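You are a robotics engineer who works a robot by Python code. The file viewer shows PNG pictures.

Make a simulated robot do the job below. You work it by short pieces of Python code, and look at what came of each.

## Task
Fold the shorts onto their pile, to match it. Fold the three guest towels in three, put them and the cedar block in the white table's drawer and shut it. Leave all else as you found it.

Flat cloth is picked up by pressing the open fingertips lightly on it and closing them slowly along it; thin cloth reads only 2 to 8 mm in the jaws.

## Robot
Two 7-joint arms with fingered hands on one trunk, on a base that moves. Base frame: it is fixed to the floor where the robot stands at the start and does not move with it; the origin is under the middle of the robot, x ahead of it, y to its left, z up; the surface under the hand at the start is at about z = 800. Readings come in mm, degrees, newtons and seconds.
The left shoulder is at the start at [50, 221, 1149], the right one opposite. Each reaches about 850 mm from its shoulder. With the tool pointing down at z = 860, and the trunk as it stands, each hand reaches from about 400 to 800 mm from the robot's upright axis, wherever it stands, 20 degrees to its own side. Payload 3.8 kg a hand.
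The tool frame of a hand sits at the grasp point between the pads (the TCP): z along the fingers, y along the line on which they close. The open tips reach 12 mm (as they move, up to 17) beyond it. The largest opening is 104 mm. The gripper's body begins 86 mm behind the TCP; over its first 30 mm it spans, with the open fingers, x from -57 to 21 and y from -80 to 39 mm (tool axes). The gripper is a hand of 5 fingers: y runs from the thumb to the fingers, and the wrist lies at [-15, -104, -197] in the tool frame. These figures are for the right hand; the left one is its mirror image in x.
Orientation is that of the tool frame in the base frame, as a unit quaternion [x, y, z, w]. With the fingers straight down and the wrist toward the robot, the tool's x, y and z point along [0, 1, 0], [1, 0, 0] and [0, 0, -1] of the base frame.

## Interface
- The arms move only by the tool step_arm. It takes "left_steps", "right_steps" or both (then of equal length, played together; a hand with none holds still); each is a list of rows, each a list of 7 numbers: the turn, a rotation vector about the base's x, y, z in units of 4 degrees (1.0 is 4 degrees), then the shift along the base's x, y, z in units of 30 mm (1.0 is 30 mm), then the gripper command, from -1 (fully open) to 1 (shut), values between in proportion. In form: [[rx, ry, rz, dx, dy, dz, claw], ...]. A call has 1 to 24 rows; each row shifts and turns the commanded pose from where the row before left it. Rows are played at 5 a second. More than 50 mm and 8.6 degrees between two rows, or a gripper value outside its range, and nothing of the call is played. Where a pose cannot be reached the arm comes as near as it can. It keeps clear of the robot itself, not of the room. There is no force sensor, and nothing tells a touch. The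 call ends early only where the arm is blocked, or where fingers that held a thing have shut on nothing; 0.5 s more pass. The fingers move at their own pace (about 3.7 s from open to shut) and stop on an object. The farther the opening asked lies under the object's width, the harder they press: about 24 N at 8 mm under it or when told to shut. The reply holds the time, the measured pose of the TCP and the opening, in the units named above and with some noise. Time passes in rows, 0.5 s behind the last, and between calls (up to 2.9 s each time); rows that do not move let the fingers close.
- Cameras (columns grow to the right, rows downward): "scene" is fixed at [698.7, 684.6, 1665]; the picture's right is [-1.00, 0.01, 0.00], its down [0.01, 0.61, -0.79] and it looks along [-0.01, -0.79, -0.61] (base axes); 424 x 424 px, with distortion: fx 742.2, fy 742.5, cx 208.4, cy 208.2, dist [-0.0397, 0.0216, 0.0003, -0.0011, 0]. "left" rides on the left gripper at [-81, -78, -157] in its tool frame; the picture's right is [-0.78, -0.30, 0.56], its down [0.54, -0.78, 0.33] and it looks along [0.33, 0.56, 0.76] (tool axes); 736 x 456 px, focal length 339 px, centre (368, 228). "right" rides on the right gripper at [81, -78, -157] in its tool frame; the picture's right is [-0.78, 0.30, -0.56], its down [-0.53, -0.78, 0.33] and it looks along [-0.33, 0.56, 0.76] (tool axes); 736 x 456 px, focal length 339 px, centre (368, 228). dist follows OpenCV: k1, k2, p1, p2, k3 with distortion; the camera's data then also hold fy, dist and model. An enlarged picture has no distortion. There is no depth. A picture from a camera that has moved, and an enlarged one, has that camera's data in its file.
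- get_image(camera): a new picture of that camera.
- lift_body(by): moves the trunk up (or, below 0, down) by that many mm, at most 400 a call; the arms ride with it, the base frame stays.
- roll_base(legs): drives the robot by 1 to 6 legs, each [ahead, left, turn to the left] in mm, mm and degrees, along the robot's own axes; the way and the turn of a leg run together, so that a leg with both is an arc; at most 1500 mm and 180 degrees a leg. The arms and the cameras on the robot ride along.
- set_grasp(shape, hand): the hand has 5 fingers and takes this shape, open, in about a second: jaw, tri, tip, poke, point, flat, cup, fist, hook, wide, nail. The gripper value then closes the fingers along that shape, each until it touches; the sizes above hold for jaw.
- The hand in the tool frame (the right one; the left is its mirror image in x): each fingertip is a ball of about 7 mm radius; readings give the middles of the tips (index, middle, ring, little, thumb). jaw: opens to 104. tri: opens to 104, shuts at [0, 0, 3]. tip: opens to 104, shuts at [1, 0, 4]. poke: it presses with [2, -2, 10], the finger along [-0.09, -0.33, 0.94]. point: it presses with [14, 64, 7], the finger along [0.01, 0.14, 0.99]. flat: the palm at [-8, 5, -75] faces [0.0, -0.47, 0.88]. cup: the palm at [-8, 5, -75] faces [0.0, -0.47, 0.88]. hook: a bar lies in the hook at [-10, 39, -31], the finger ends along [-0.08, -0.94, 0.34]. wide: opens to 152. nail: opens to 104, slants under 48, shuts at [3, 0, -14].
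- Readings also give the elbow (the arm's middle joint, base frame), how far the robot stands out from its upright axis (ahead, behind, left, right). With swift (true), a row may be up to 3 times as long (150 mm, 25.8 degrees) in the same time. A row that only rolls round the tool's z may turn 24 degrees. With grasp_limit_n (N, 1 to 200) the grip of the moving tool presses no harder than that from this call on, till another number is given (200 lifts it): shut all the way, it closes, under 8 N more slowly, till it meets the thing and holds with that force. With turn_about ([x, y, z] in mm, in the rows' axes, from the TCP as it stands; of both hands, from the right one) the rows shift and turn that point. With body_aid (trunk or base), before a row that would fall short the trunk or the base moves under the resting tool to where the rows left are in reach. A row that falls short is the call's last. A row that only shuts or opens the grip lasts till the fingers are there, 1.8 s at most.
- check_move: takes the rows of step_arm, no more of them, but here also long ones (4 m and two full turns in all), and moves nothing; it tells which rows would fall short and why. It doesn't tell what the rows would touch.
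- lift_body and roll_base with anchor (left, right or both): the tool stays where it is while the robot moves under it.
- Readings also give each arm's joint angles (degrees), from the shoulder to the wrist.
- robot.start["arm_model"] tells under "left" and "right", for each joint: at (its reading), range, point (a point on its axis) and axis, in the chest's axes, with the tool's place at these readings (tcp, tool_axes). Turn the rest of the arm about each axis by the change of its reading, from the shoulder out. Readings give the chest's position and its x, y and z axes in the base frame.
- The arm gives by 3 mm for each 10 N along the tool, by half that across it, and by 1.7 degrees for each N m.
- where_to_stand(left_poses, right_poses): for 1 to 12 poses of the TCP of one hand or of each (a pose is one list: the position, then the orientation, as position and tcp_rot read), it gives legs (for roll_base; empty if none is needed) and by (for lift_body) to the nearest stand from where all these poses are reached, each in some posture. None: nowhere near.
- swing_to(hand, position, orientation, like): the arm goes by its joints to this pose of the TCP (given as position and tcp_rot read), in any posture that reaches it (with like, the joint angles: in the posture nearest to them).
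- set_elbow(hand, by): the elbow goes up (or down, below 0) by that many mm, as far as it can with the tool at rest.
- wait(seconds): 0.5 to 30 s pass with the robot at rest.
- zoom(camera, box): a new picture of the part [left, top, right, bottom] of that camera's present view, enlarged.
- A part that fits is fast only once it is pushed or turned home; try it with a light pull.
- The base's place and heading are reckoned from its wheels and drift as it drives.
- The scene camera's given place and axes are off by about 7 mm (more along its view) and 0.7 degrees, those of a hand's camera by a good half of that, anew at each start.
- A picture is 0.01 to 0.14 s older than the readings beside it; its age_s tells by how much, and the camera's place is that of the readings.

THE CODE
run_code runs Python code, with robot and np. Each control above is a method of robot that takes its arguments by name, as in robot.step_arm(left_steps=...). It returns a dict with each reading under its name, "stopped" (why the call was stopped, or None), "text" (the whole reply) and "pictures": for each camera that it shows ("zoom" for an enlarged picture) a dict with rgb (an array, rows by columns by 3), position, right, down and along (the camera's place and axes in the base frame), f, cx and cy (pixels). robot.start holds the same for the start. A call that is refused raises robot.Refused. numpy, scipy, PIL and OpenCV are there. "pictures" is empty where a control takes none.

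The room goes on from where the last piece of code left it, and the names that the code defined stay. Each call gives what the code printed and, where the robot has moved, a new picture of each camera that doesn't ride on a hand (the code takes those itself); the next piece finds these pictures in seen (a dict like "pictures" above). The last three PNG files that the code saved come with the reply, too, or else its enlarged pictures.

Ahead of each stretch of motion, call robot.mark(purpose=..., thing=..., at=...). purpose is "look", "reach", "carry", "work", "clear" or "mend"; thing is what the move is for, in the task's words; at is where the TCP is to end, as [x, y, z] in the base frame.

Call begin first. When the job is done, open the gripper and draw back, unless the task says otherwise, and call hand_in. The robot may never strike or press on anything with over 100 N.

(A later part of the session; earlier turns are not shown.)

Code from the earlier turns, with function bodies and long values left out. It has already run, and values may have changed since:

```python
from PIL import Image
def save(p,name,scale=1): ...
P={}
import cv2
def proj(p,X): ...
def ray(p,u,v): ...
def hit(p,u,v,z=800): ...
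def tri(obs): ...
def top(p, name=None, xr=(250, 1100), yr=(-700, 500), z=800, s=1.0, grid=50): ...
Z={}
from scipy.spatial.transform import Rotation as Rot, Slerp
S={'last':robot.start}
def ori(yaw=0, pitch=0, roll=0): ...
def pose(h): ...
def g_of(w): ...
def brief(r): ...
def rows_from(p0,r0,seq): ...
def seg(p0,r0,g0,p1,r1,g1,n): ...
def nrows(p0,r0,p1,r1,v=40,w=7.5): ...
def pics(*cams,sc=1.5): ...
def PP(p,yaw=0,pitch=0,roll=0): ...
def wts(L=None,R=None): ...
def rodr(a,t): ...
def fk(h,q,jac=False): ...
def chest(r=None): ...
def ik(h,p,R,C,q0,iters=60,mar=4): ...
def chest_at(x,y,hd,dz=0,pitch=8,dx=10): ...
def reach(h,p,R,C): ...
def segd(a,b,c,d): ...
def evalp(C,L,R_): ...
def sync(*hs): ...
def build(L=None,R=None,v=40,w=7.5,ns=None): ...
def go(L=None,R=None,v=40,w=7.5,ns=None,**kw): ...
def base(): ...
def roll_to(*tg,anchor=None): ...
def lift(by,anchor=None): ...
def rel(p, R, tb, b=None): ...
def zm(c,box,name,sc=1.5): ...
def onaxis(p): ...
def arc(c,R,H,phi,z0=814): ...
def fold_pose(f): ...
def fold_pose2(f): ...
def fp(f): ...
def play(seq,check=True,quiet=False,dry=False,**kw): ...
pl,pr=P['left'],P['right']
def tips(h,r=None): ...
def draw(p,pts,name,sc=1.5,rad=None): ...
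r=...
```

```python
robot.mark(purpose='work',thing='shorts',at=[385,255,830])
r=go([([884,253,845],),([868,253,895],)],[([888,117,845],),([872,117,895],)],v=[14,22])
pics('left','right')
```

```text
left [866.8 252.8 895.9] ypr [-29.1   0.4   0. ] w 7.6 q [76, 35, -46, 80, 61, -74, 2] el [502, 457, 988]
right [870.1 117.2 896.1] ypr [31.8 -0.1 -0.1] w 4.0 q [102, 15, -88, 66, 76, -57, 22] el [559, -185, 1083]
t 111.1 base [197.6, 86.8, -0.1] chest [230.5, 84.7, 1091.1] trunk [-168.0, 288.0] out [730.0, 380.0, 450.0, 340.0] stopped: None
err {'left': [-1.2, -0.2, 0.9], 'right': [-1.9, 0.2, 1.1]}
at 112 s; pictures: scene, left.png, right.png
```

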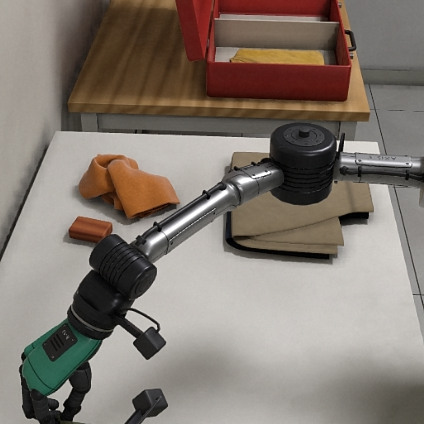

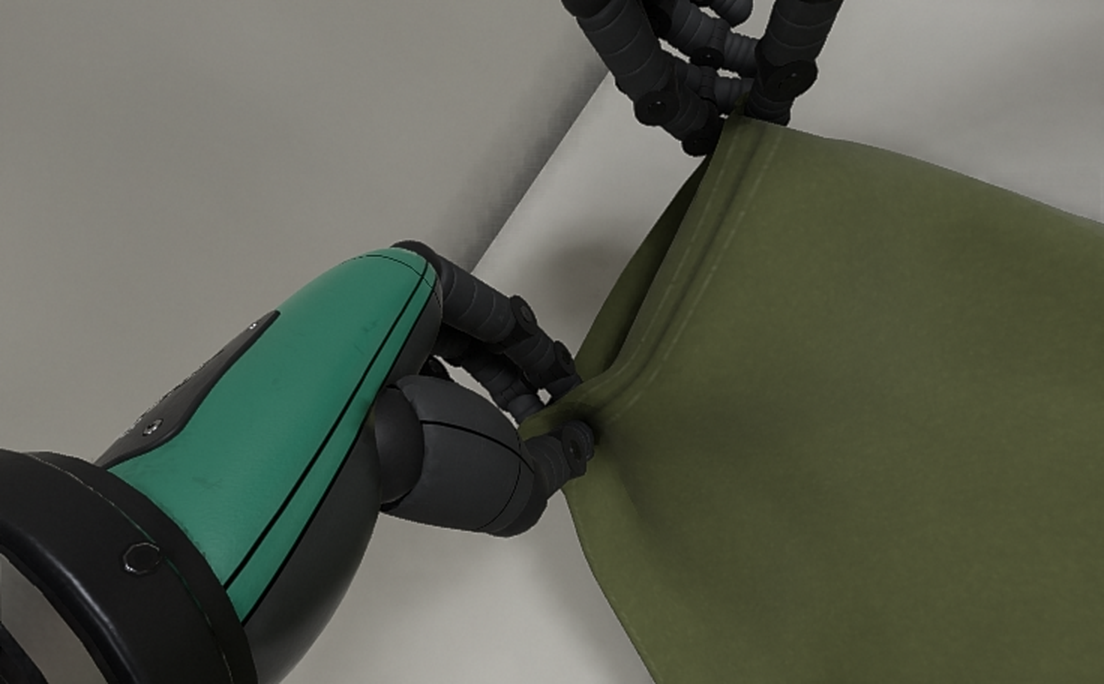

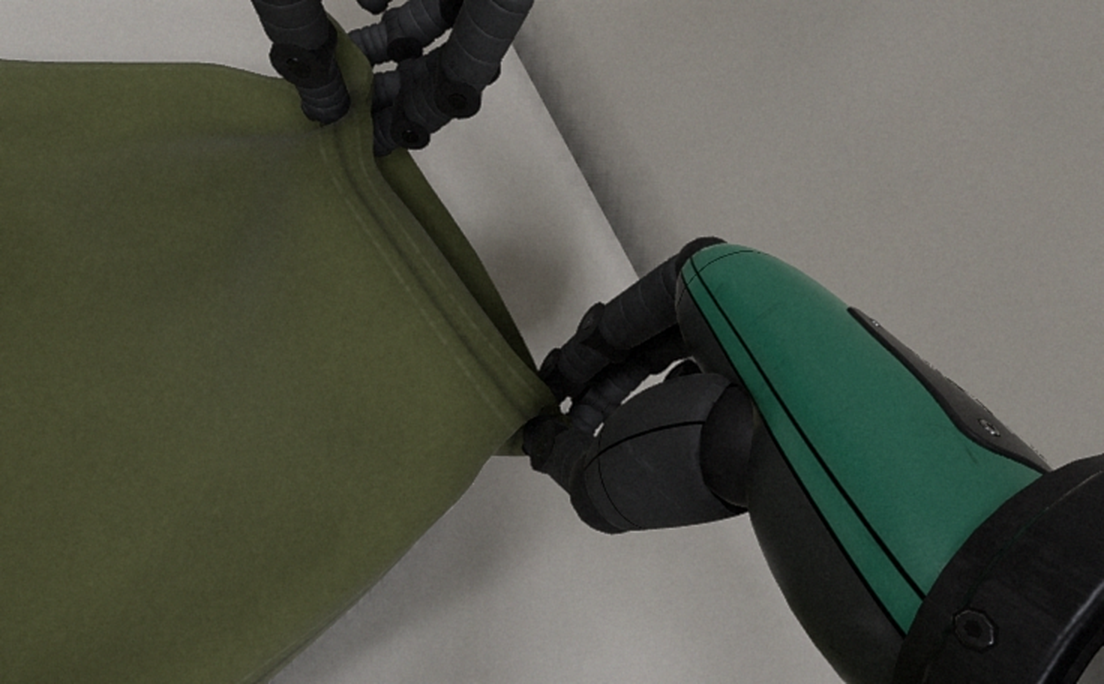

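```python
zm('right',[170,0,370,170],'zr'); zm('left',[330,80,530,340],'zl')
pl,pr=P['left'],P['right']
for z in [805,850,880]:
    print(z,'R',[hit(pr,a[0]/1.5,a[1]/1.5,z).round(0)[:2].tolist() for a in [(410,152),(470,245),(535,365)]],'L',[hit(pl,a[0]/1.5,a[1]/1.5,z).round(0)[:2].tolist() for a in [(577,360),(625,268),(705,157)]])
print(S['last']['left_fingertips'])
```

```text
805 R [[950.0, 293.0], [954.0, 225.0], [951.0, 141.0]] L [[946.0, 227.0], [953.0, 164.0], [947.0, 82.0]]
850 R [[916.0, 266.0], [919.0, 211.0], [917.0, 142.0]] L [[912.0, 226.0], [918.0, 174.0], [912.0, 107.0]]
880 R [[893.0, 248.0], [896.0, 201.0], [894.0, 142.0]] L [[889.0, 225.0], [894.0, 181.0], [890.0, 124.0]]
[[-6.4, 14.5, 3.4], [11.7, 12.8, 3.9], [28.3, 7.5, 0.7], [43.2, 7.6, -12.0], [-2.0, -3.6, 1.3]]
at 112 s; pictures: zr.png, zl.png
```

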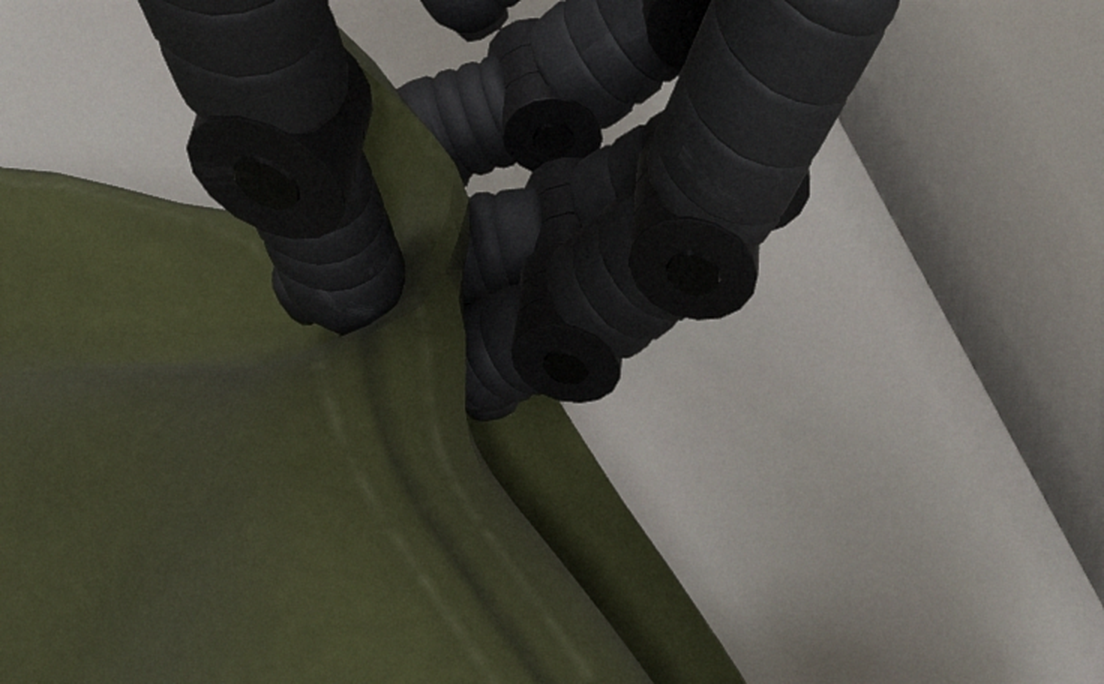

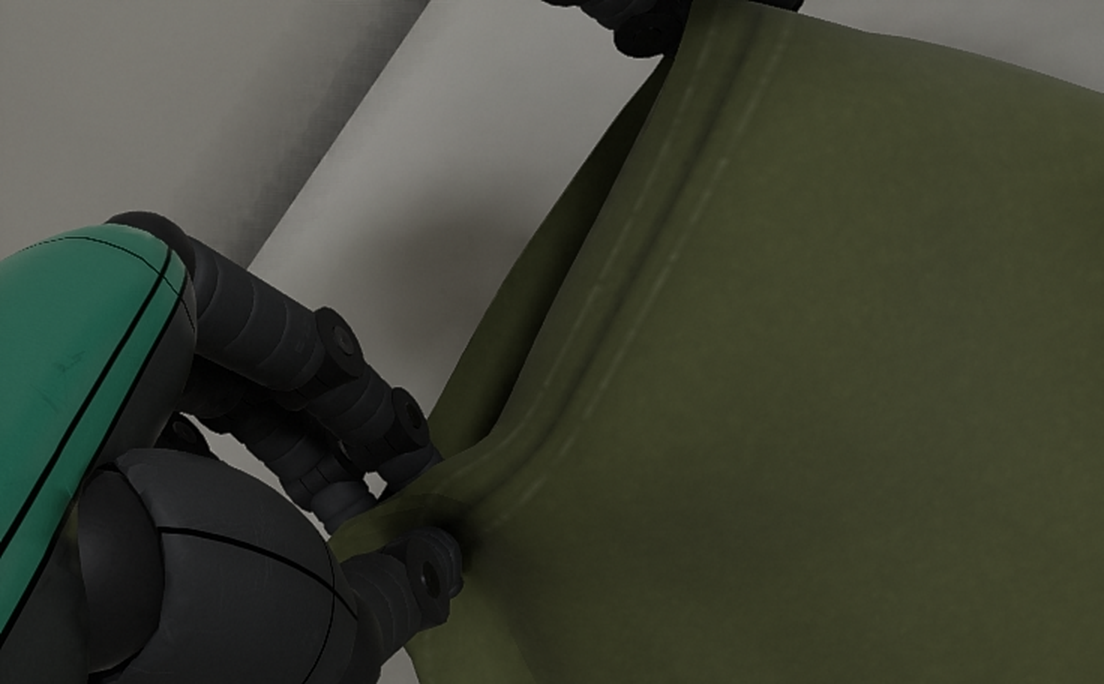

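```python
r=go([([835,253,955],),([790,254,1005],),([745,255,1030],)],[([839,117,955],),([794,118,1005],),([749,119,1030],)],v=28)
pics('left','right')
```

```text
left [ 743.8  254.9 1031.8] ypr [-29.1   0.2   0.1] w 7.5 q [81, 46, -38, 107, 71, -94, 18] el [477, 504, 1027]
right [ 747.6  118.6 1031.2] ypr [31.8 -0.1 -0.3] w 2.3 q [115, 26, -81, 95, 79, -75, 40] el [536, -239, 1147]
t 113.8 base [197.6, 86.8, -0.1] chest [230.1, 84.6, 1091.9] trunk [-168.0, 288.0] out [610.0, 380.0, 500.0, 390.0] stopped: None
err {'left': [-1.2, -0.1, 1.8], 'right': [-1.4, -0.4, 1.2]}
at 114 s; pictures: scene, left.png, right.png
```

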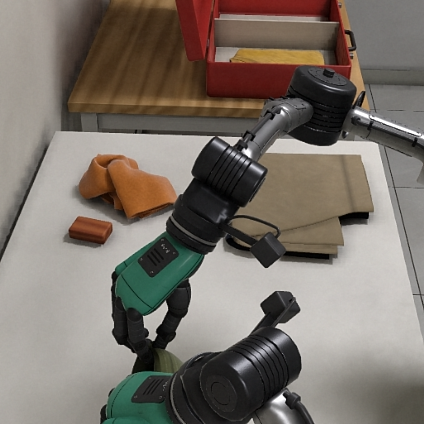

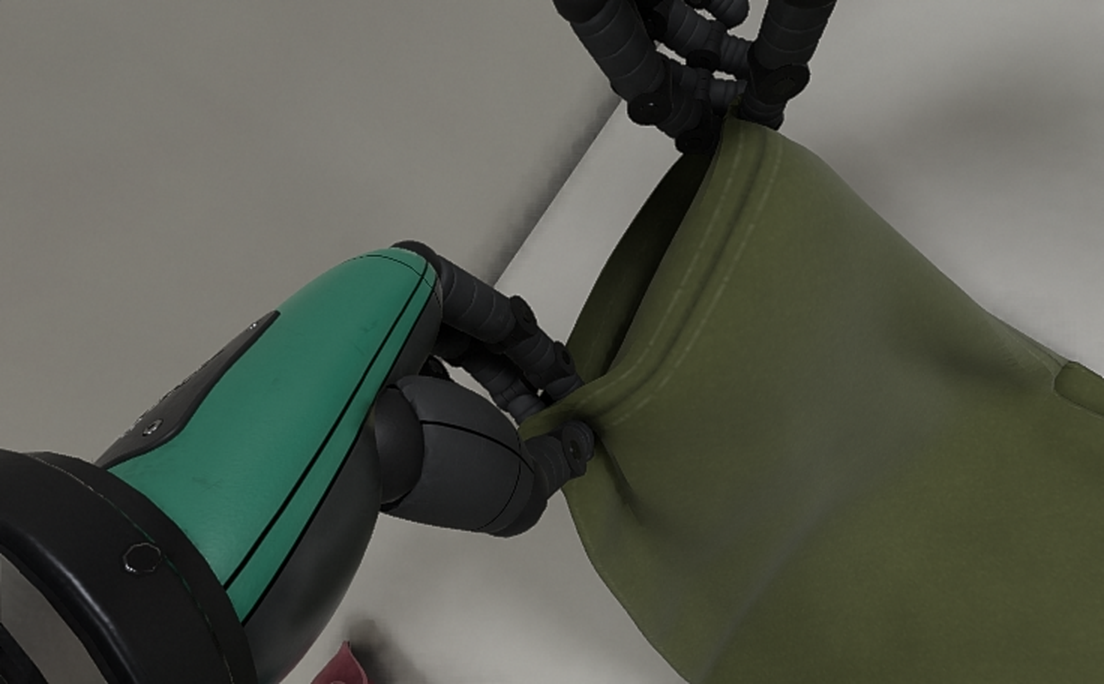

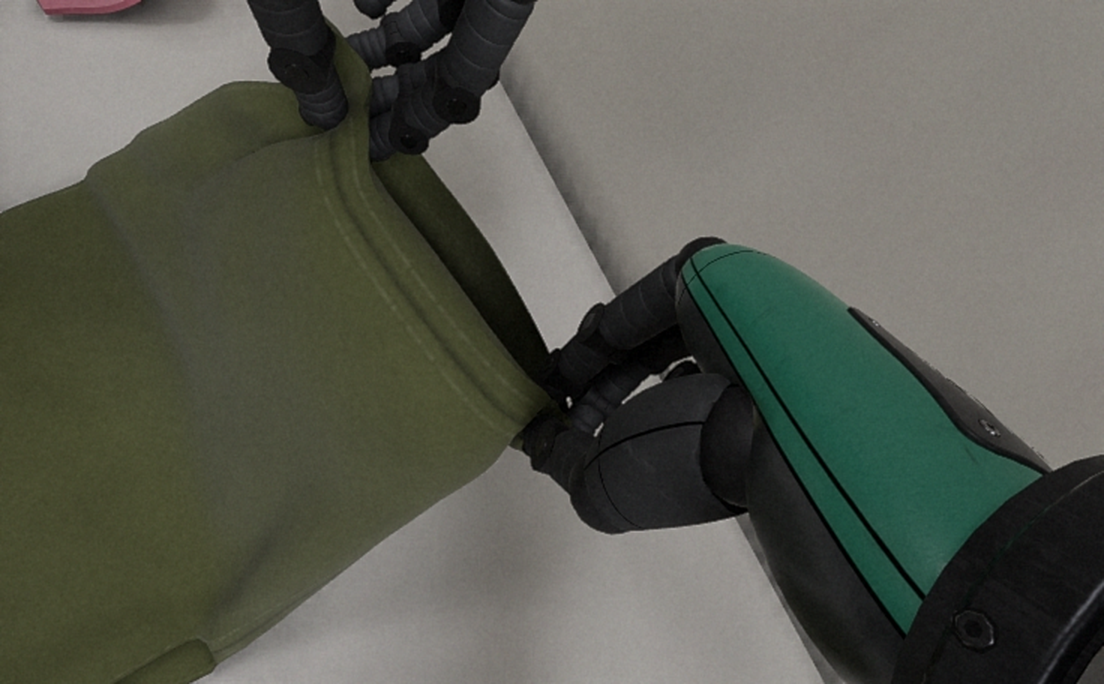

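```python
pl,pr=P['left'],P['right']
print('crotch',hit(pl,1068/1.5,362/1.5,806).round(0),hit(pr,216/1.5,668/1.5,806).round(0))
r=go([([728,255,995],ori(-29,10))],[([732,119,995],ori(32,10))],v=22,quiet=True)
roll_to((-65,87,0))
pics('left','right')
```

```text
crotch [633.  83. 806.] [630.  85. 806.]
left [468.4 256.7 996.2] ypr [-28.9  10.   -0. ] w 7.5 q [66, 57, -32, 121, 68, -78, 21] el [164, 542, 1001]
right [472.7 120.7 996.1] ypr [32.4  9.8  0. ] w 2.3 q [112, 34, -84, 111, 66, -65, 51] el [265, -276, 1126]
t 118.0 base [-60.4, 87.6, 0.4] chest [-27.8, 85.4, 1091.2] trunk [-168.0, 289.0] out [590.0, 330.0, 540.0, 420.0] stopped: None
at 118 s; pictures: scene, left.png, right.png
```

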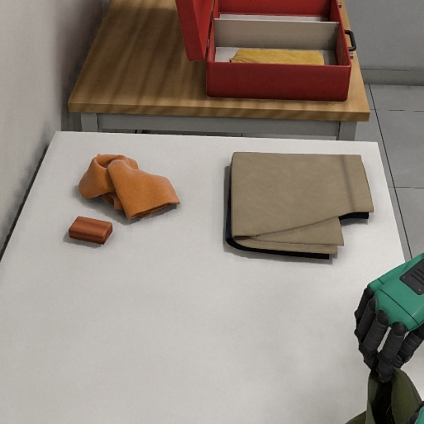

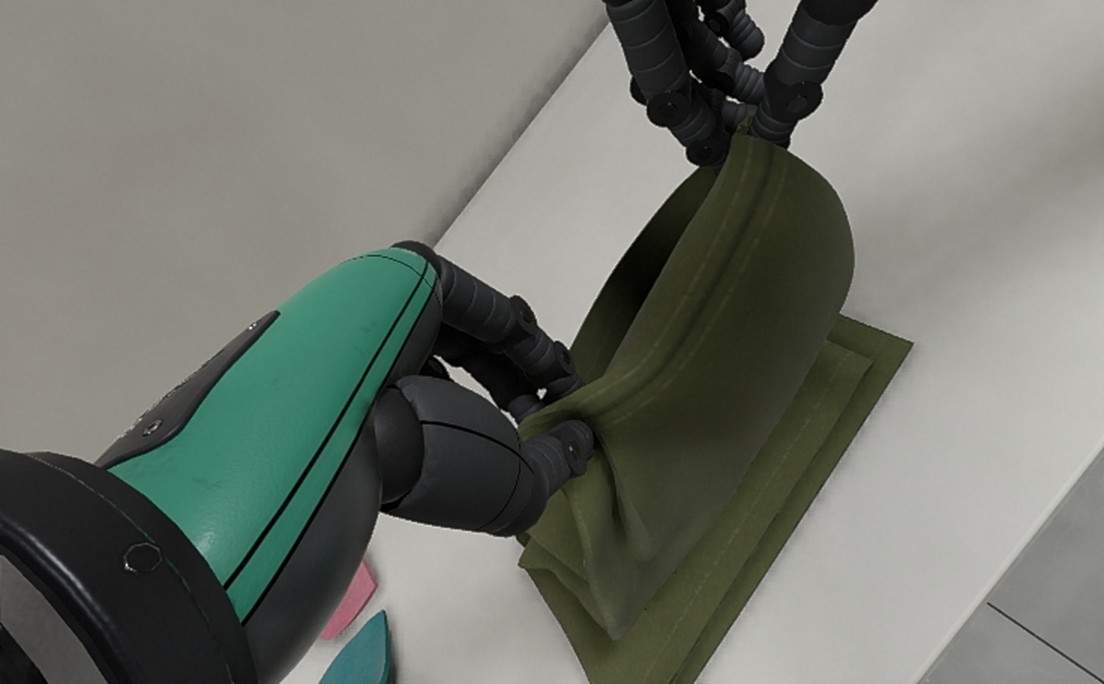

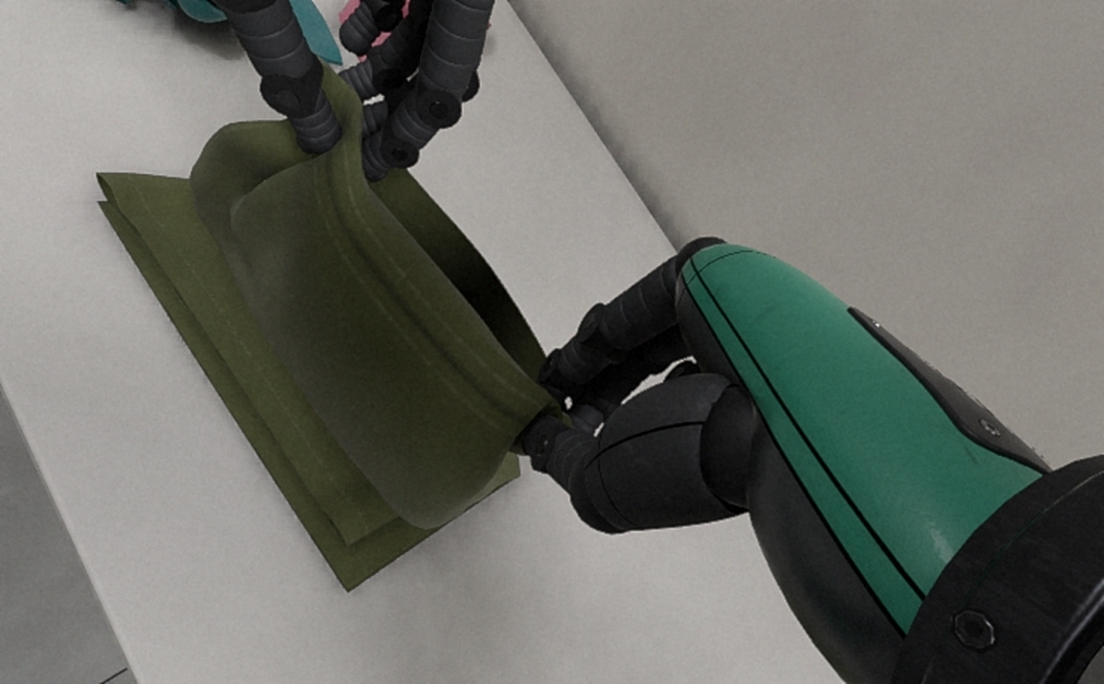

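```python
pl,pr=P['left'],P['right']
print('L: hem in',hit(pl,912/1.5,343/1.5,804).round(0),'up in',hit(pl,872/1.5,362/1.5,808).round(0),'notch',hit(pl,519/1.5,565/1.5,808).round(0),'edge',hit(pl,990/1.5,595/1.5,802).round(0))
print('R: hem in',hit(pr,348/1.5,590/1.5,804).round(0),'out',hit(pr,98/1.5,203/1.5,804).round(0),'fold',hit(pr,520/1.5,475/1.5,806).round(0),'edge',hit(pr,60/1.5,500/1.5,802).round(0))
r=go([([440,257,950],ori(-29,18)),([412,258,895],ori(-29,26))],[([444,120,950],ori(32,18)),([416,120,895],ori(32,26))],v=22)
pics('left','right')
```

```text
L: hem in [452.  97. 804.] up in [463. 119. 808.] notch [593. 379. 808.] edge [364. 203. 802.]
R: hem in [450. 103. 804.] out [441. 384. 804.] fold [599.  92. 806.] edge [364. 220. 802.]
left [410.7 256.8 895.5] ypr [-29.1  26.   -0. ] w 7.4 q [23, 89, -23, 142, 35, -30, 52] el [39, 598, 1070]
right [415.6 119.9 894.9] ypr [32.1 25.9 -0.1] w 2.2 q [95, 44, -94, 133, 19, -60, 77] el [241, -315, 1050]
t 119.6 base [-60.3, 87.6, 0.4] chest [-27.8, 85.2, 1090.8] trunk [-168.0, 289.0] out [520.0, 330.0, 580.0, 450.0] stopped: None
err {'left': [-1.3, -1.2, 0.5], 'right': [-0.4, -0.1, -0.1]}
at 120 s; pictures: scene, left.png, right.png
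```

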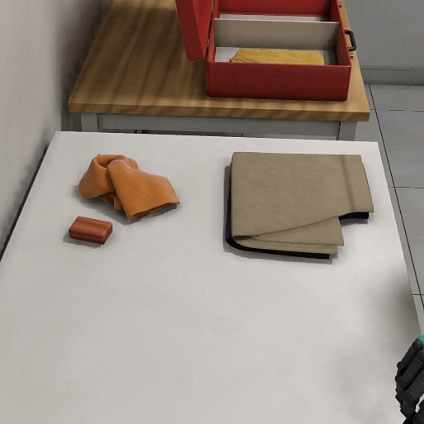

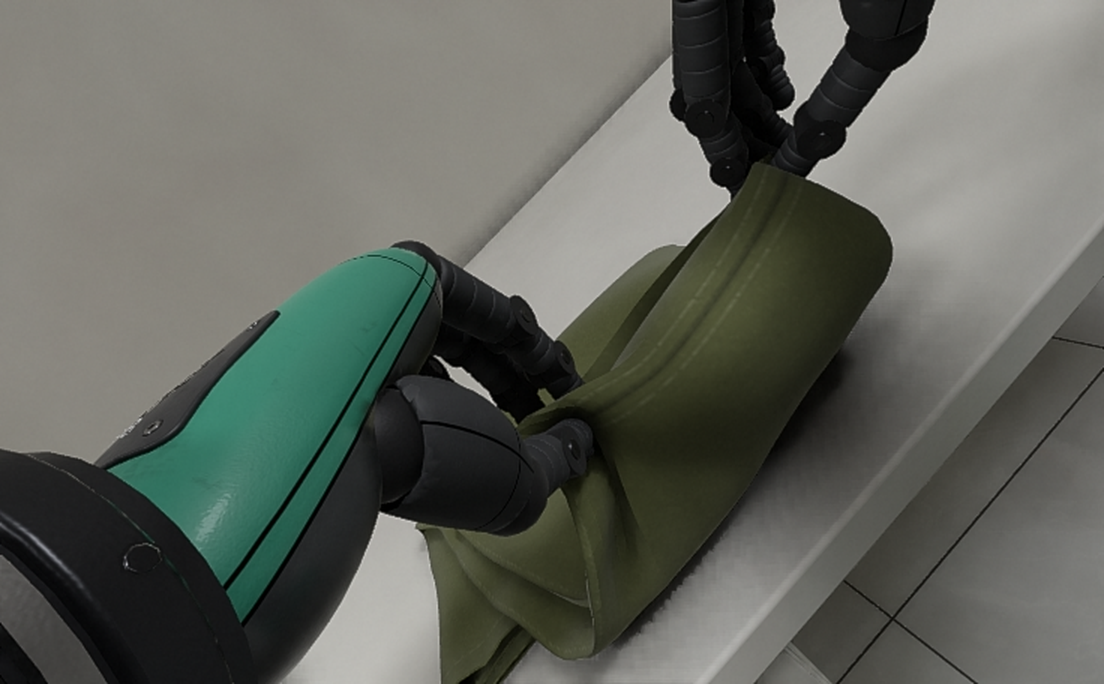

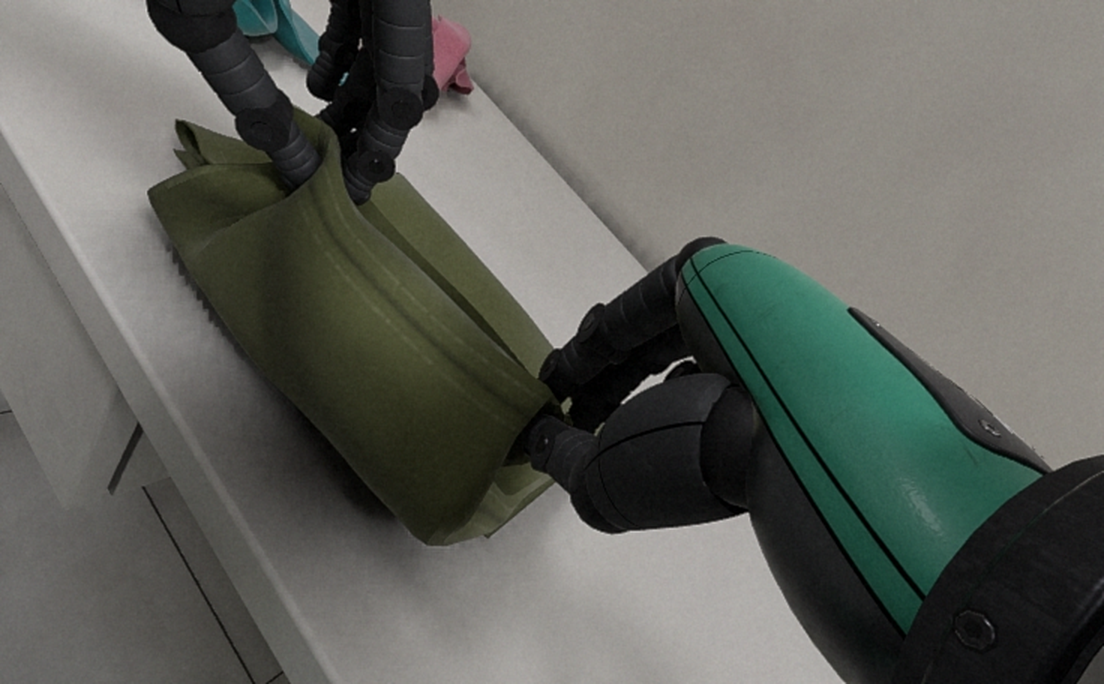

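```python
robot.mark(purpose='mend',thing='shorts',at=[655,255,1062])
def both(path,yl,yr,yawl,yawr,dx=0):
    return [([x,yl,z],ori(yawl,pt)) for x,z,pt in path],[([x+dx,yr,z],ori(yawr,pt)) for x,z,pt in path]
Lw,Rw=both([(500,1000,18),(590,1085,15),(625,1080,15),(660,1058,15)],257,120,-29,32,4)
r=go(Lw,Rw,v=34)
if r:
    pics('left','right'); pl,pr=P['left'],P['right']
```

```text
left [ 659.7  256.6 1058.3] ypr [-29.1  15.4   0.1] w 7.3 q [89, 30, -39, 70, 62, -73, -4] el [270, 436, 1045]
right [ 662.8  120.9 1058. ] ypr [32.2 15.   0.2] w 2.2 q [112, 14, -80, 57, 79, -54, 15] el [297, -175, 1136]
t 123.2 base [-60.3, 87.6, 0.4] chest [-28.8, 85.4, 1091.9] trunk [-168.0, 289.0] out [770.0, 330.0, 430.0, 340.0] stopped: None
err {'left': [-0.3, -0.4, 0.3], 'right': [-1.2, 0.9, 0.0]}
at 124 s; pictures: scene, left.png, right.png
```

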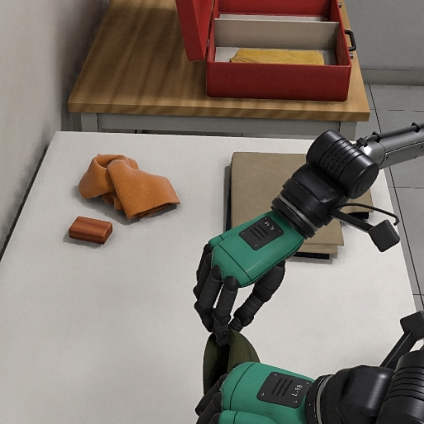

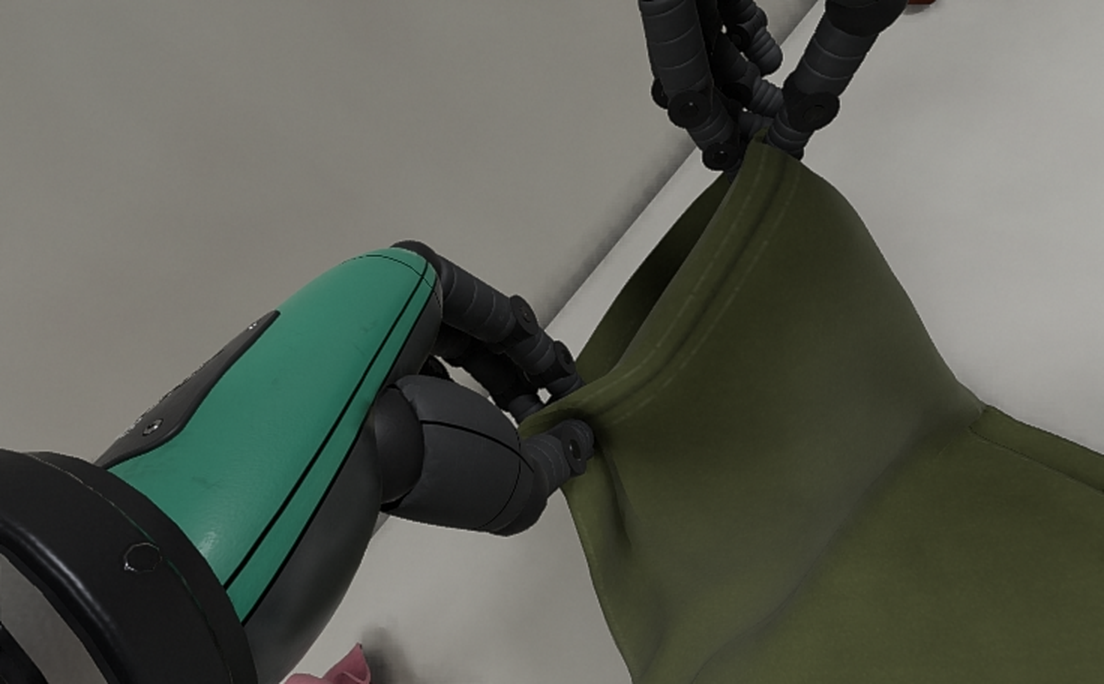

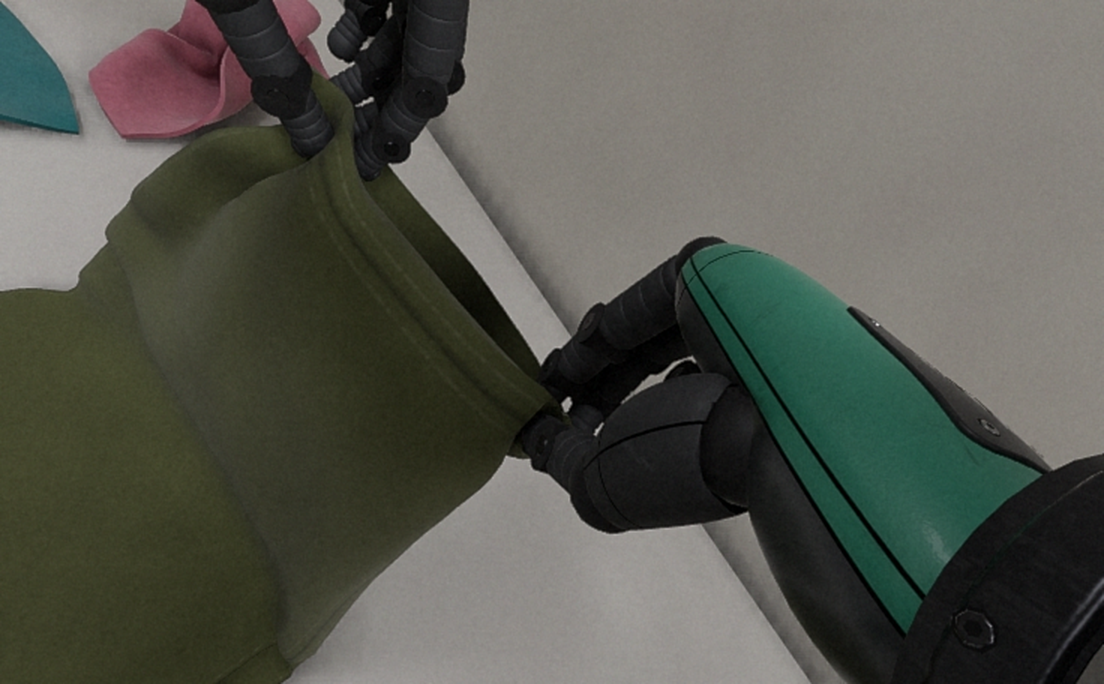

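```python
print('crotch',hit(pl,985/1.5,405/1.5,808).round(0),hit(pr,293/1.5,675/1.5,808).round(0))
robot.mark(purpose='work',thing='shorts',at=[400,257,835])
Lw,Rw=both([(615,1040,15),(525,955,20),(445,878,26)],256,120,-29,32,4)
r=go(Lw,Rw,v=26)
if r:
    pics('left','right'); pl,pr=P['left'],P['right']
    top(pr,'t1.png',xr=(330,750),yr=(40,460),s=2,z=810)
```

```text
crotch [630.  85. 808.] [627.  90. 808.]
left [444.7 256.1 878.4] ypr [-29.   26.    0.2] w 7.3 q [26, 74, -24, 134, 41, -36, 35] el [57, 584, 999]
right [448.  120.3 878.3] ypr [31.9 25.8  0.2] w 2.2 q [92, 42, -93, 126, 18, -55, 74] el [243, -311, 1037]
t 127.2 base [-60.3, 87.6, 0.4] chest [-28.0, 85.1, 1090.4] trunk [-168.0, 289.0] out [550.0, 330.0, 580.0, 450.0] stopped: None
err {'left': [-0.3, 0.1, 0.4], 'right': [-1.0, 0.3, 0.3]}
at 127 s; pictures: scene, left.png, right.png, t1.png
```

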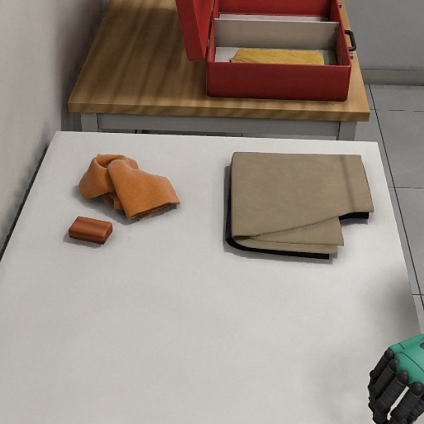

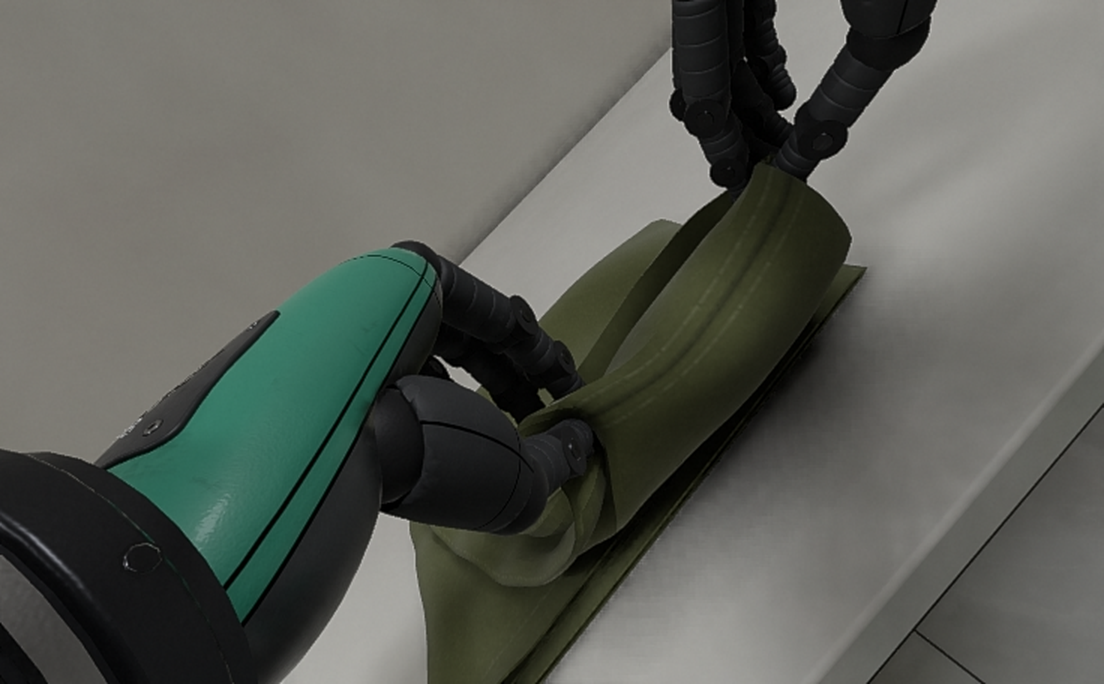

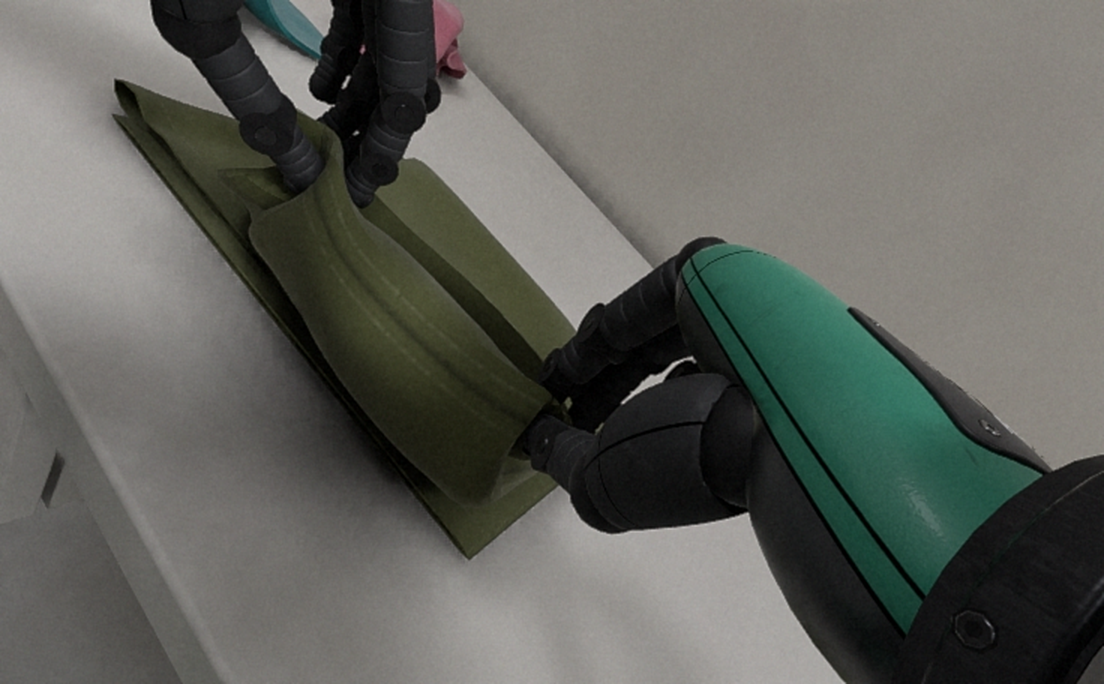

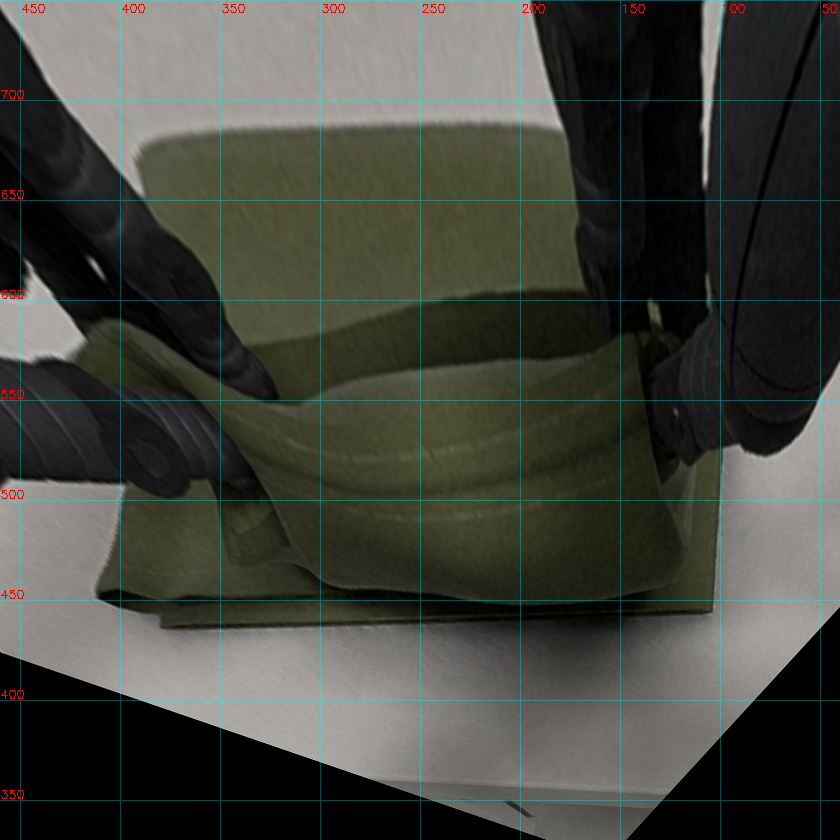

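```python
Lw,Rw=both([(418,850,28),(402,830,28)],257,119,-29,32,4)
r=go(Lw,Rw,v=16,quiet=True)
robot.mark(purpose='clear',thing='shorts',at=[385,265,900])
if r:
    r=go([([400,258,832],ori(-29,24),g_of(30)),([385,264,838],ori(-29,18),g_of(40)),([385,268,880],ori(-29,10),g_of(55))],
         [([404,118,832],ori(32,24),g_of(30)),([389,112,838],ori(32,18),g_of(40)),([389,108,880],ori(32,10),g_of(55))],v=[10,10,25],ns=[4,0,0])
    pics('left','right'); pl,pr=P['left'],P['right']
```

```text
left [384.4 267.3 880.4] ypr [-28.9   9.8   0.2] w 52.8 q [27, 78, -18, 141, 58, -55, 30] el [53, 590, 1022]
right [388.4 108.6 880.6] ypr [31.9 10.1 -0.2] w 52.1 q [98, 41, -91, 131, 42, -67, 68] el [251, -304, 1063]
t 130.9 base [-60.3, 87.6, 0.4] chest [-28.1, 85.2, 1091.0] trunk [-168.0, 289.0] out [520.0, 330.0, 580.0, 440.0] stopped: None
err {'left': [-0.6, -0.7, 0.4], 'right': [-0.6, 0.6, 0.6]}
at 131 s; pictures: scene, left.png, right.png
```

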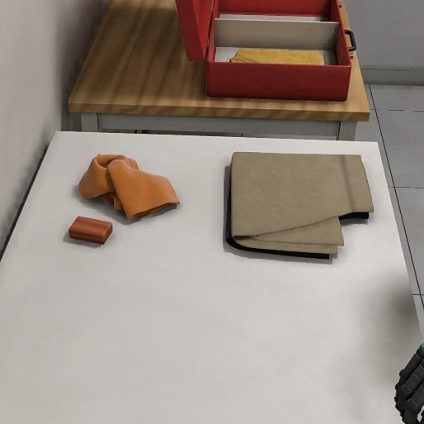

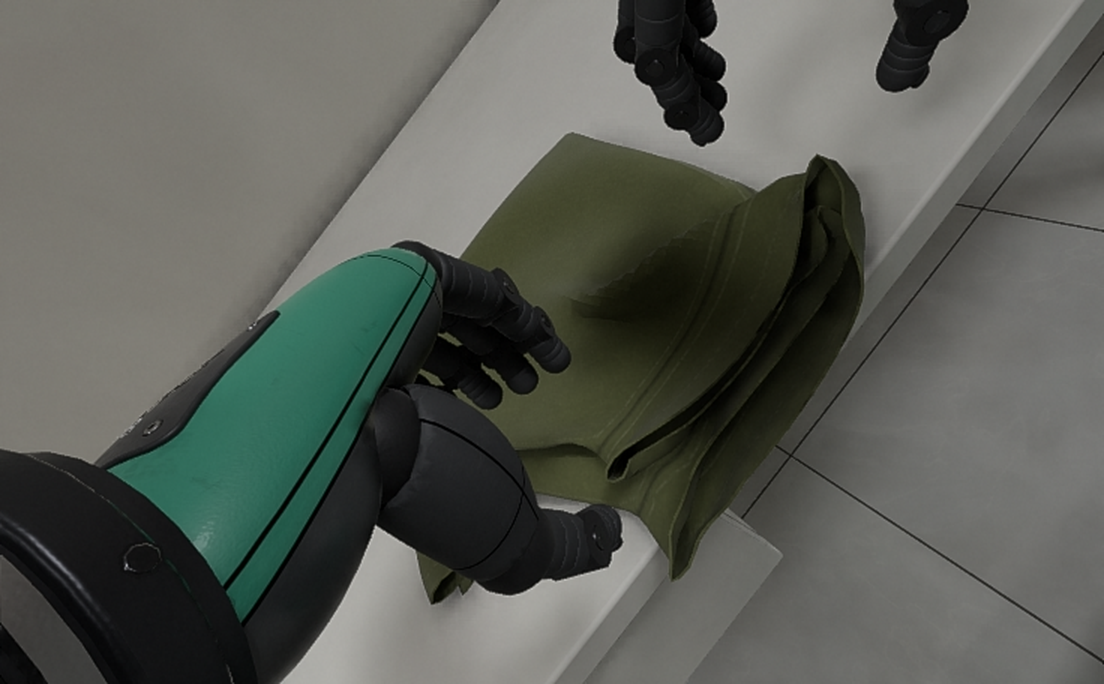

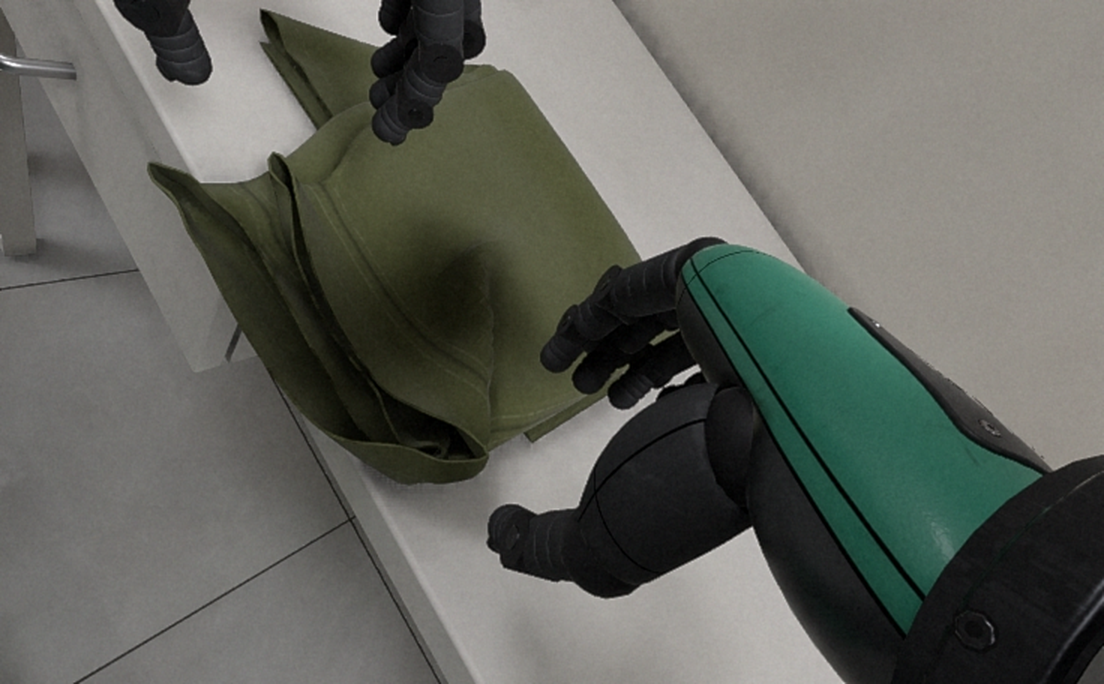

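```python
robot.mark(purpose='reach',thing='shorts',at=[618,340,818])
r=go([([470,290,915],ori(-22,5),g_of(60)),([612,335,905],ori(-12,0))],[([474,110,915],ori(25,5),g_of(60)),([615,120,905],ori(12,0))],v=38)
pics('left','right'); pl,pr=P['left'],P['right']
a=top(pl,None,xr=(480,760),yr=(200,480),s=2,z=812); b=top(pr,None,xr=(480,760),yr=(20,300),s=2,z=812)
Image.fromarray(np.hstack([a,b])).save('t1.png')
```

```text
left [611.6 334.7 905.4] ypr [-12.1   0.1   0.1] w 58.2 q [71, 38, -37, 82, 51, -79, 12] el [225, 475, 977]
right [614.5 120.8 905.1] ypr [12.  -0.1 -0.1] w 59.5 q [103, 12, -87, 67, 62, -67, 48] el [303, -166, 1085]
t 133.3 base [-60.3, 87.6, 0.4] chest [-28.3, 85.2, 1091.6] trunk [-168.0, 289.0] out [750.0, 330.0, 470.0, 340.0] stopped: None
err {'left': [-0.4, -0.3, 0.4], 'right': [-0.5, 0.8, 0.1]}
at 133 s; pictures: scene, left.png, right.png, t1.png
```

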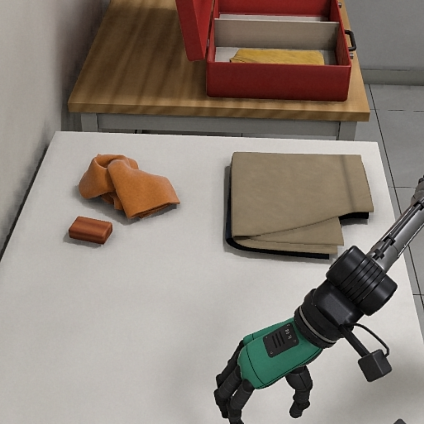

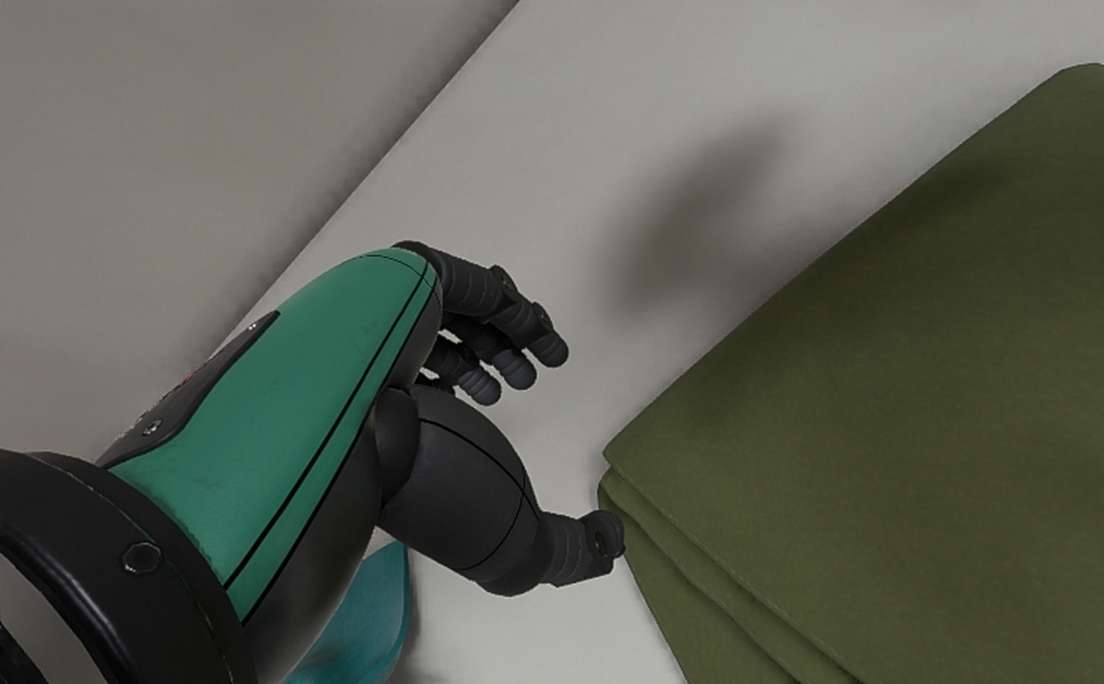

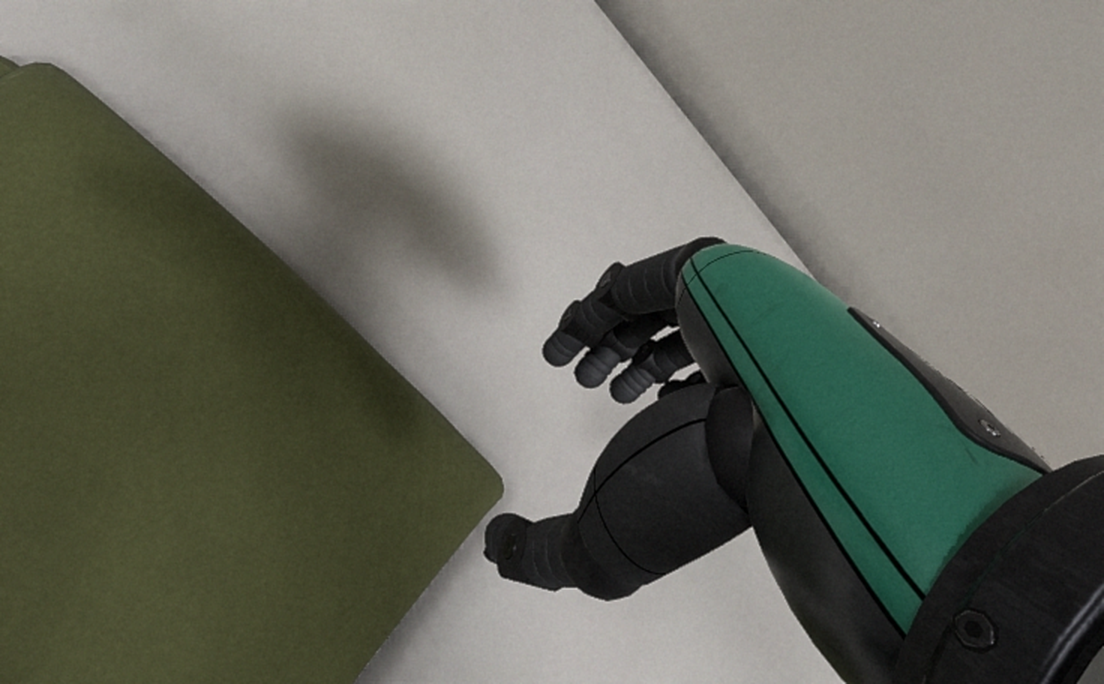

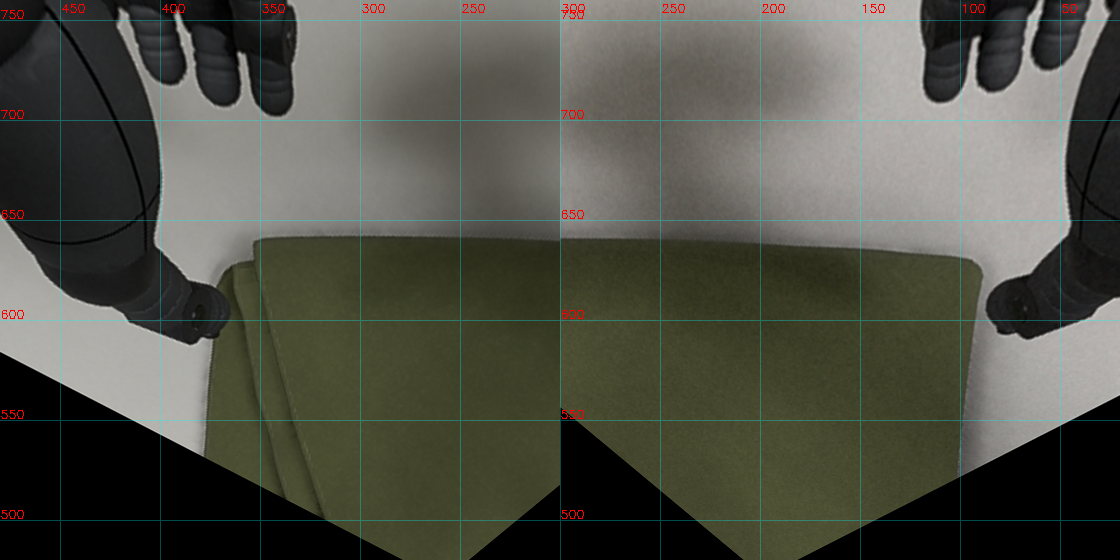

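```python
r=go([([610,318,840],ori(-16,-4)),([610,318,814],)],[([604,127,840],ori(16,-4)),([604,127,814],)],v=[25,8])
if r:
    r=go([([602,320,812],None,1.0),(None,)],[([596,125,812],None,1.0),(None,)],ns=[11,1])
    zm('left',[260,170,560,420],'zl'); zm('right',[180,170,480,420],'zr')
```

```text
left [609.4 317.5 815.8] ypr [-16.   -3.9   0.1] w 58.9 q [65, 35, -40, 77, 50, -72, 7] el [222, 459, 950]
right [603.2 127.4 817.6] ypr [15.9 -3.9  0.2] w 59.4 q [95, 10, -90, 63, 62, -60, 44] el [301, -157, 1047]
t 135.2 base [-60.3, 87.6, 0.4] chest [-29.4, 85.0, 1091.8] trunk [-168.0, 289.0] out [740.0, 330.0, 450.0, 340.0] stopped: None
err {'left': [-0.6, -0.5, 1.8], 'right': [-0.8, 0.4, 3.6]}
left [602.1 319.5 816. ] ypr [-15.9  -3.5   0.1] w 12.7 q [64, 36, -39, 79, 50, -72, 8] el [215, 466, 947]
right [595.  127.5 817.7] ypr [16.1 -3.7 -0.1] w 16.5 q [95, 11, -90, 66, 61, -61, 46] el [301, -163, 1047]
t 139.3 base [-60.3, 87.6, 0.4] chest [-29.7, 85.0, 1091.6] trunk [-168.0, 289.0] out [720.0, 330.0, 460.0, 340.0] stopped: None
err {'left': [0.1, -0.5, 4.0], 'right': [-1.0, 2.5, 5.7]}
at 141 s; pictures: scene, zl.png, zr.png
```

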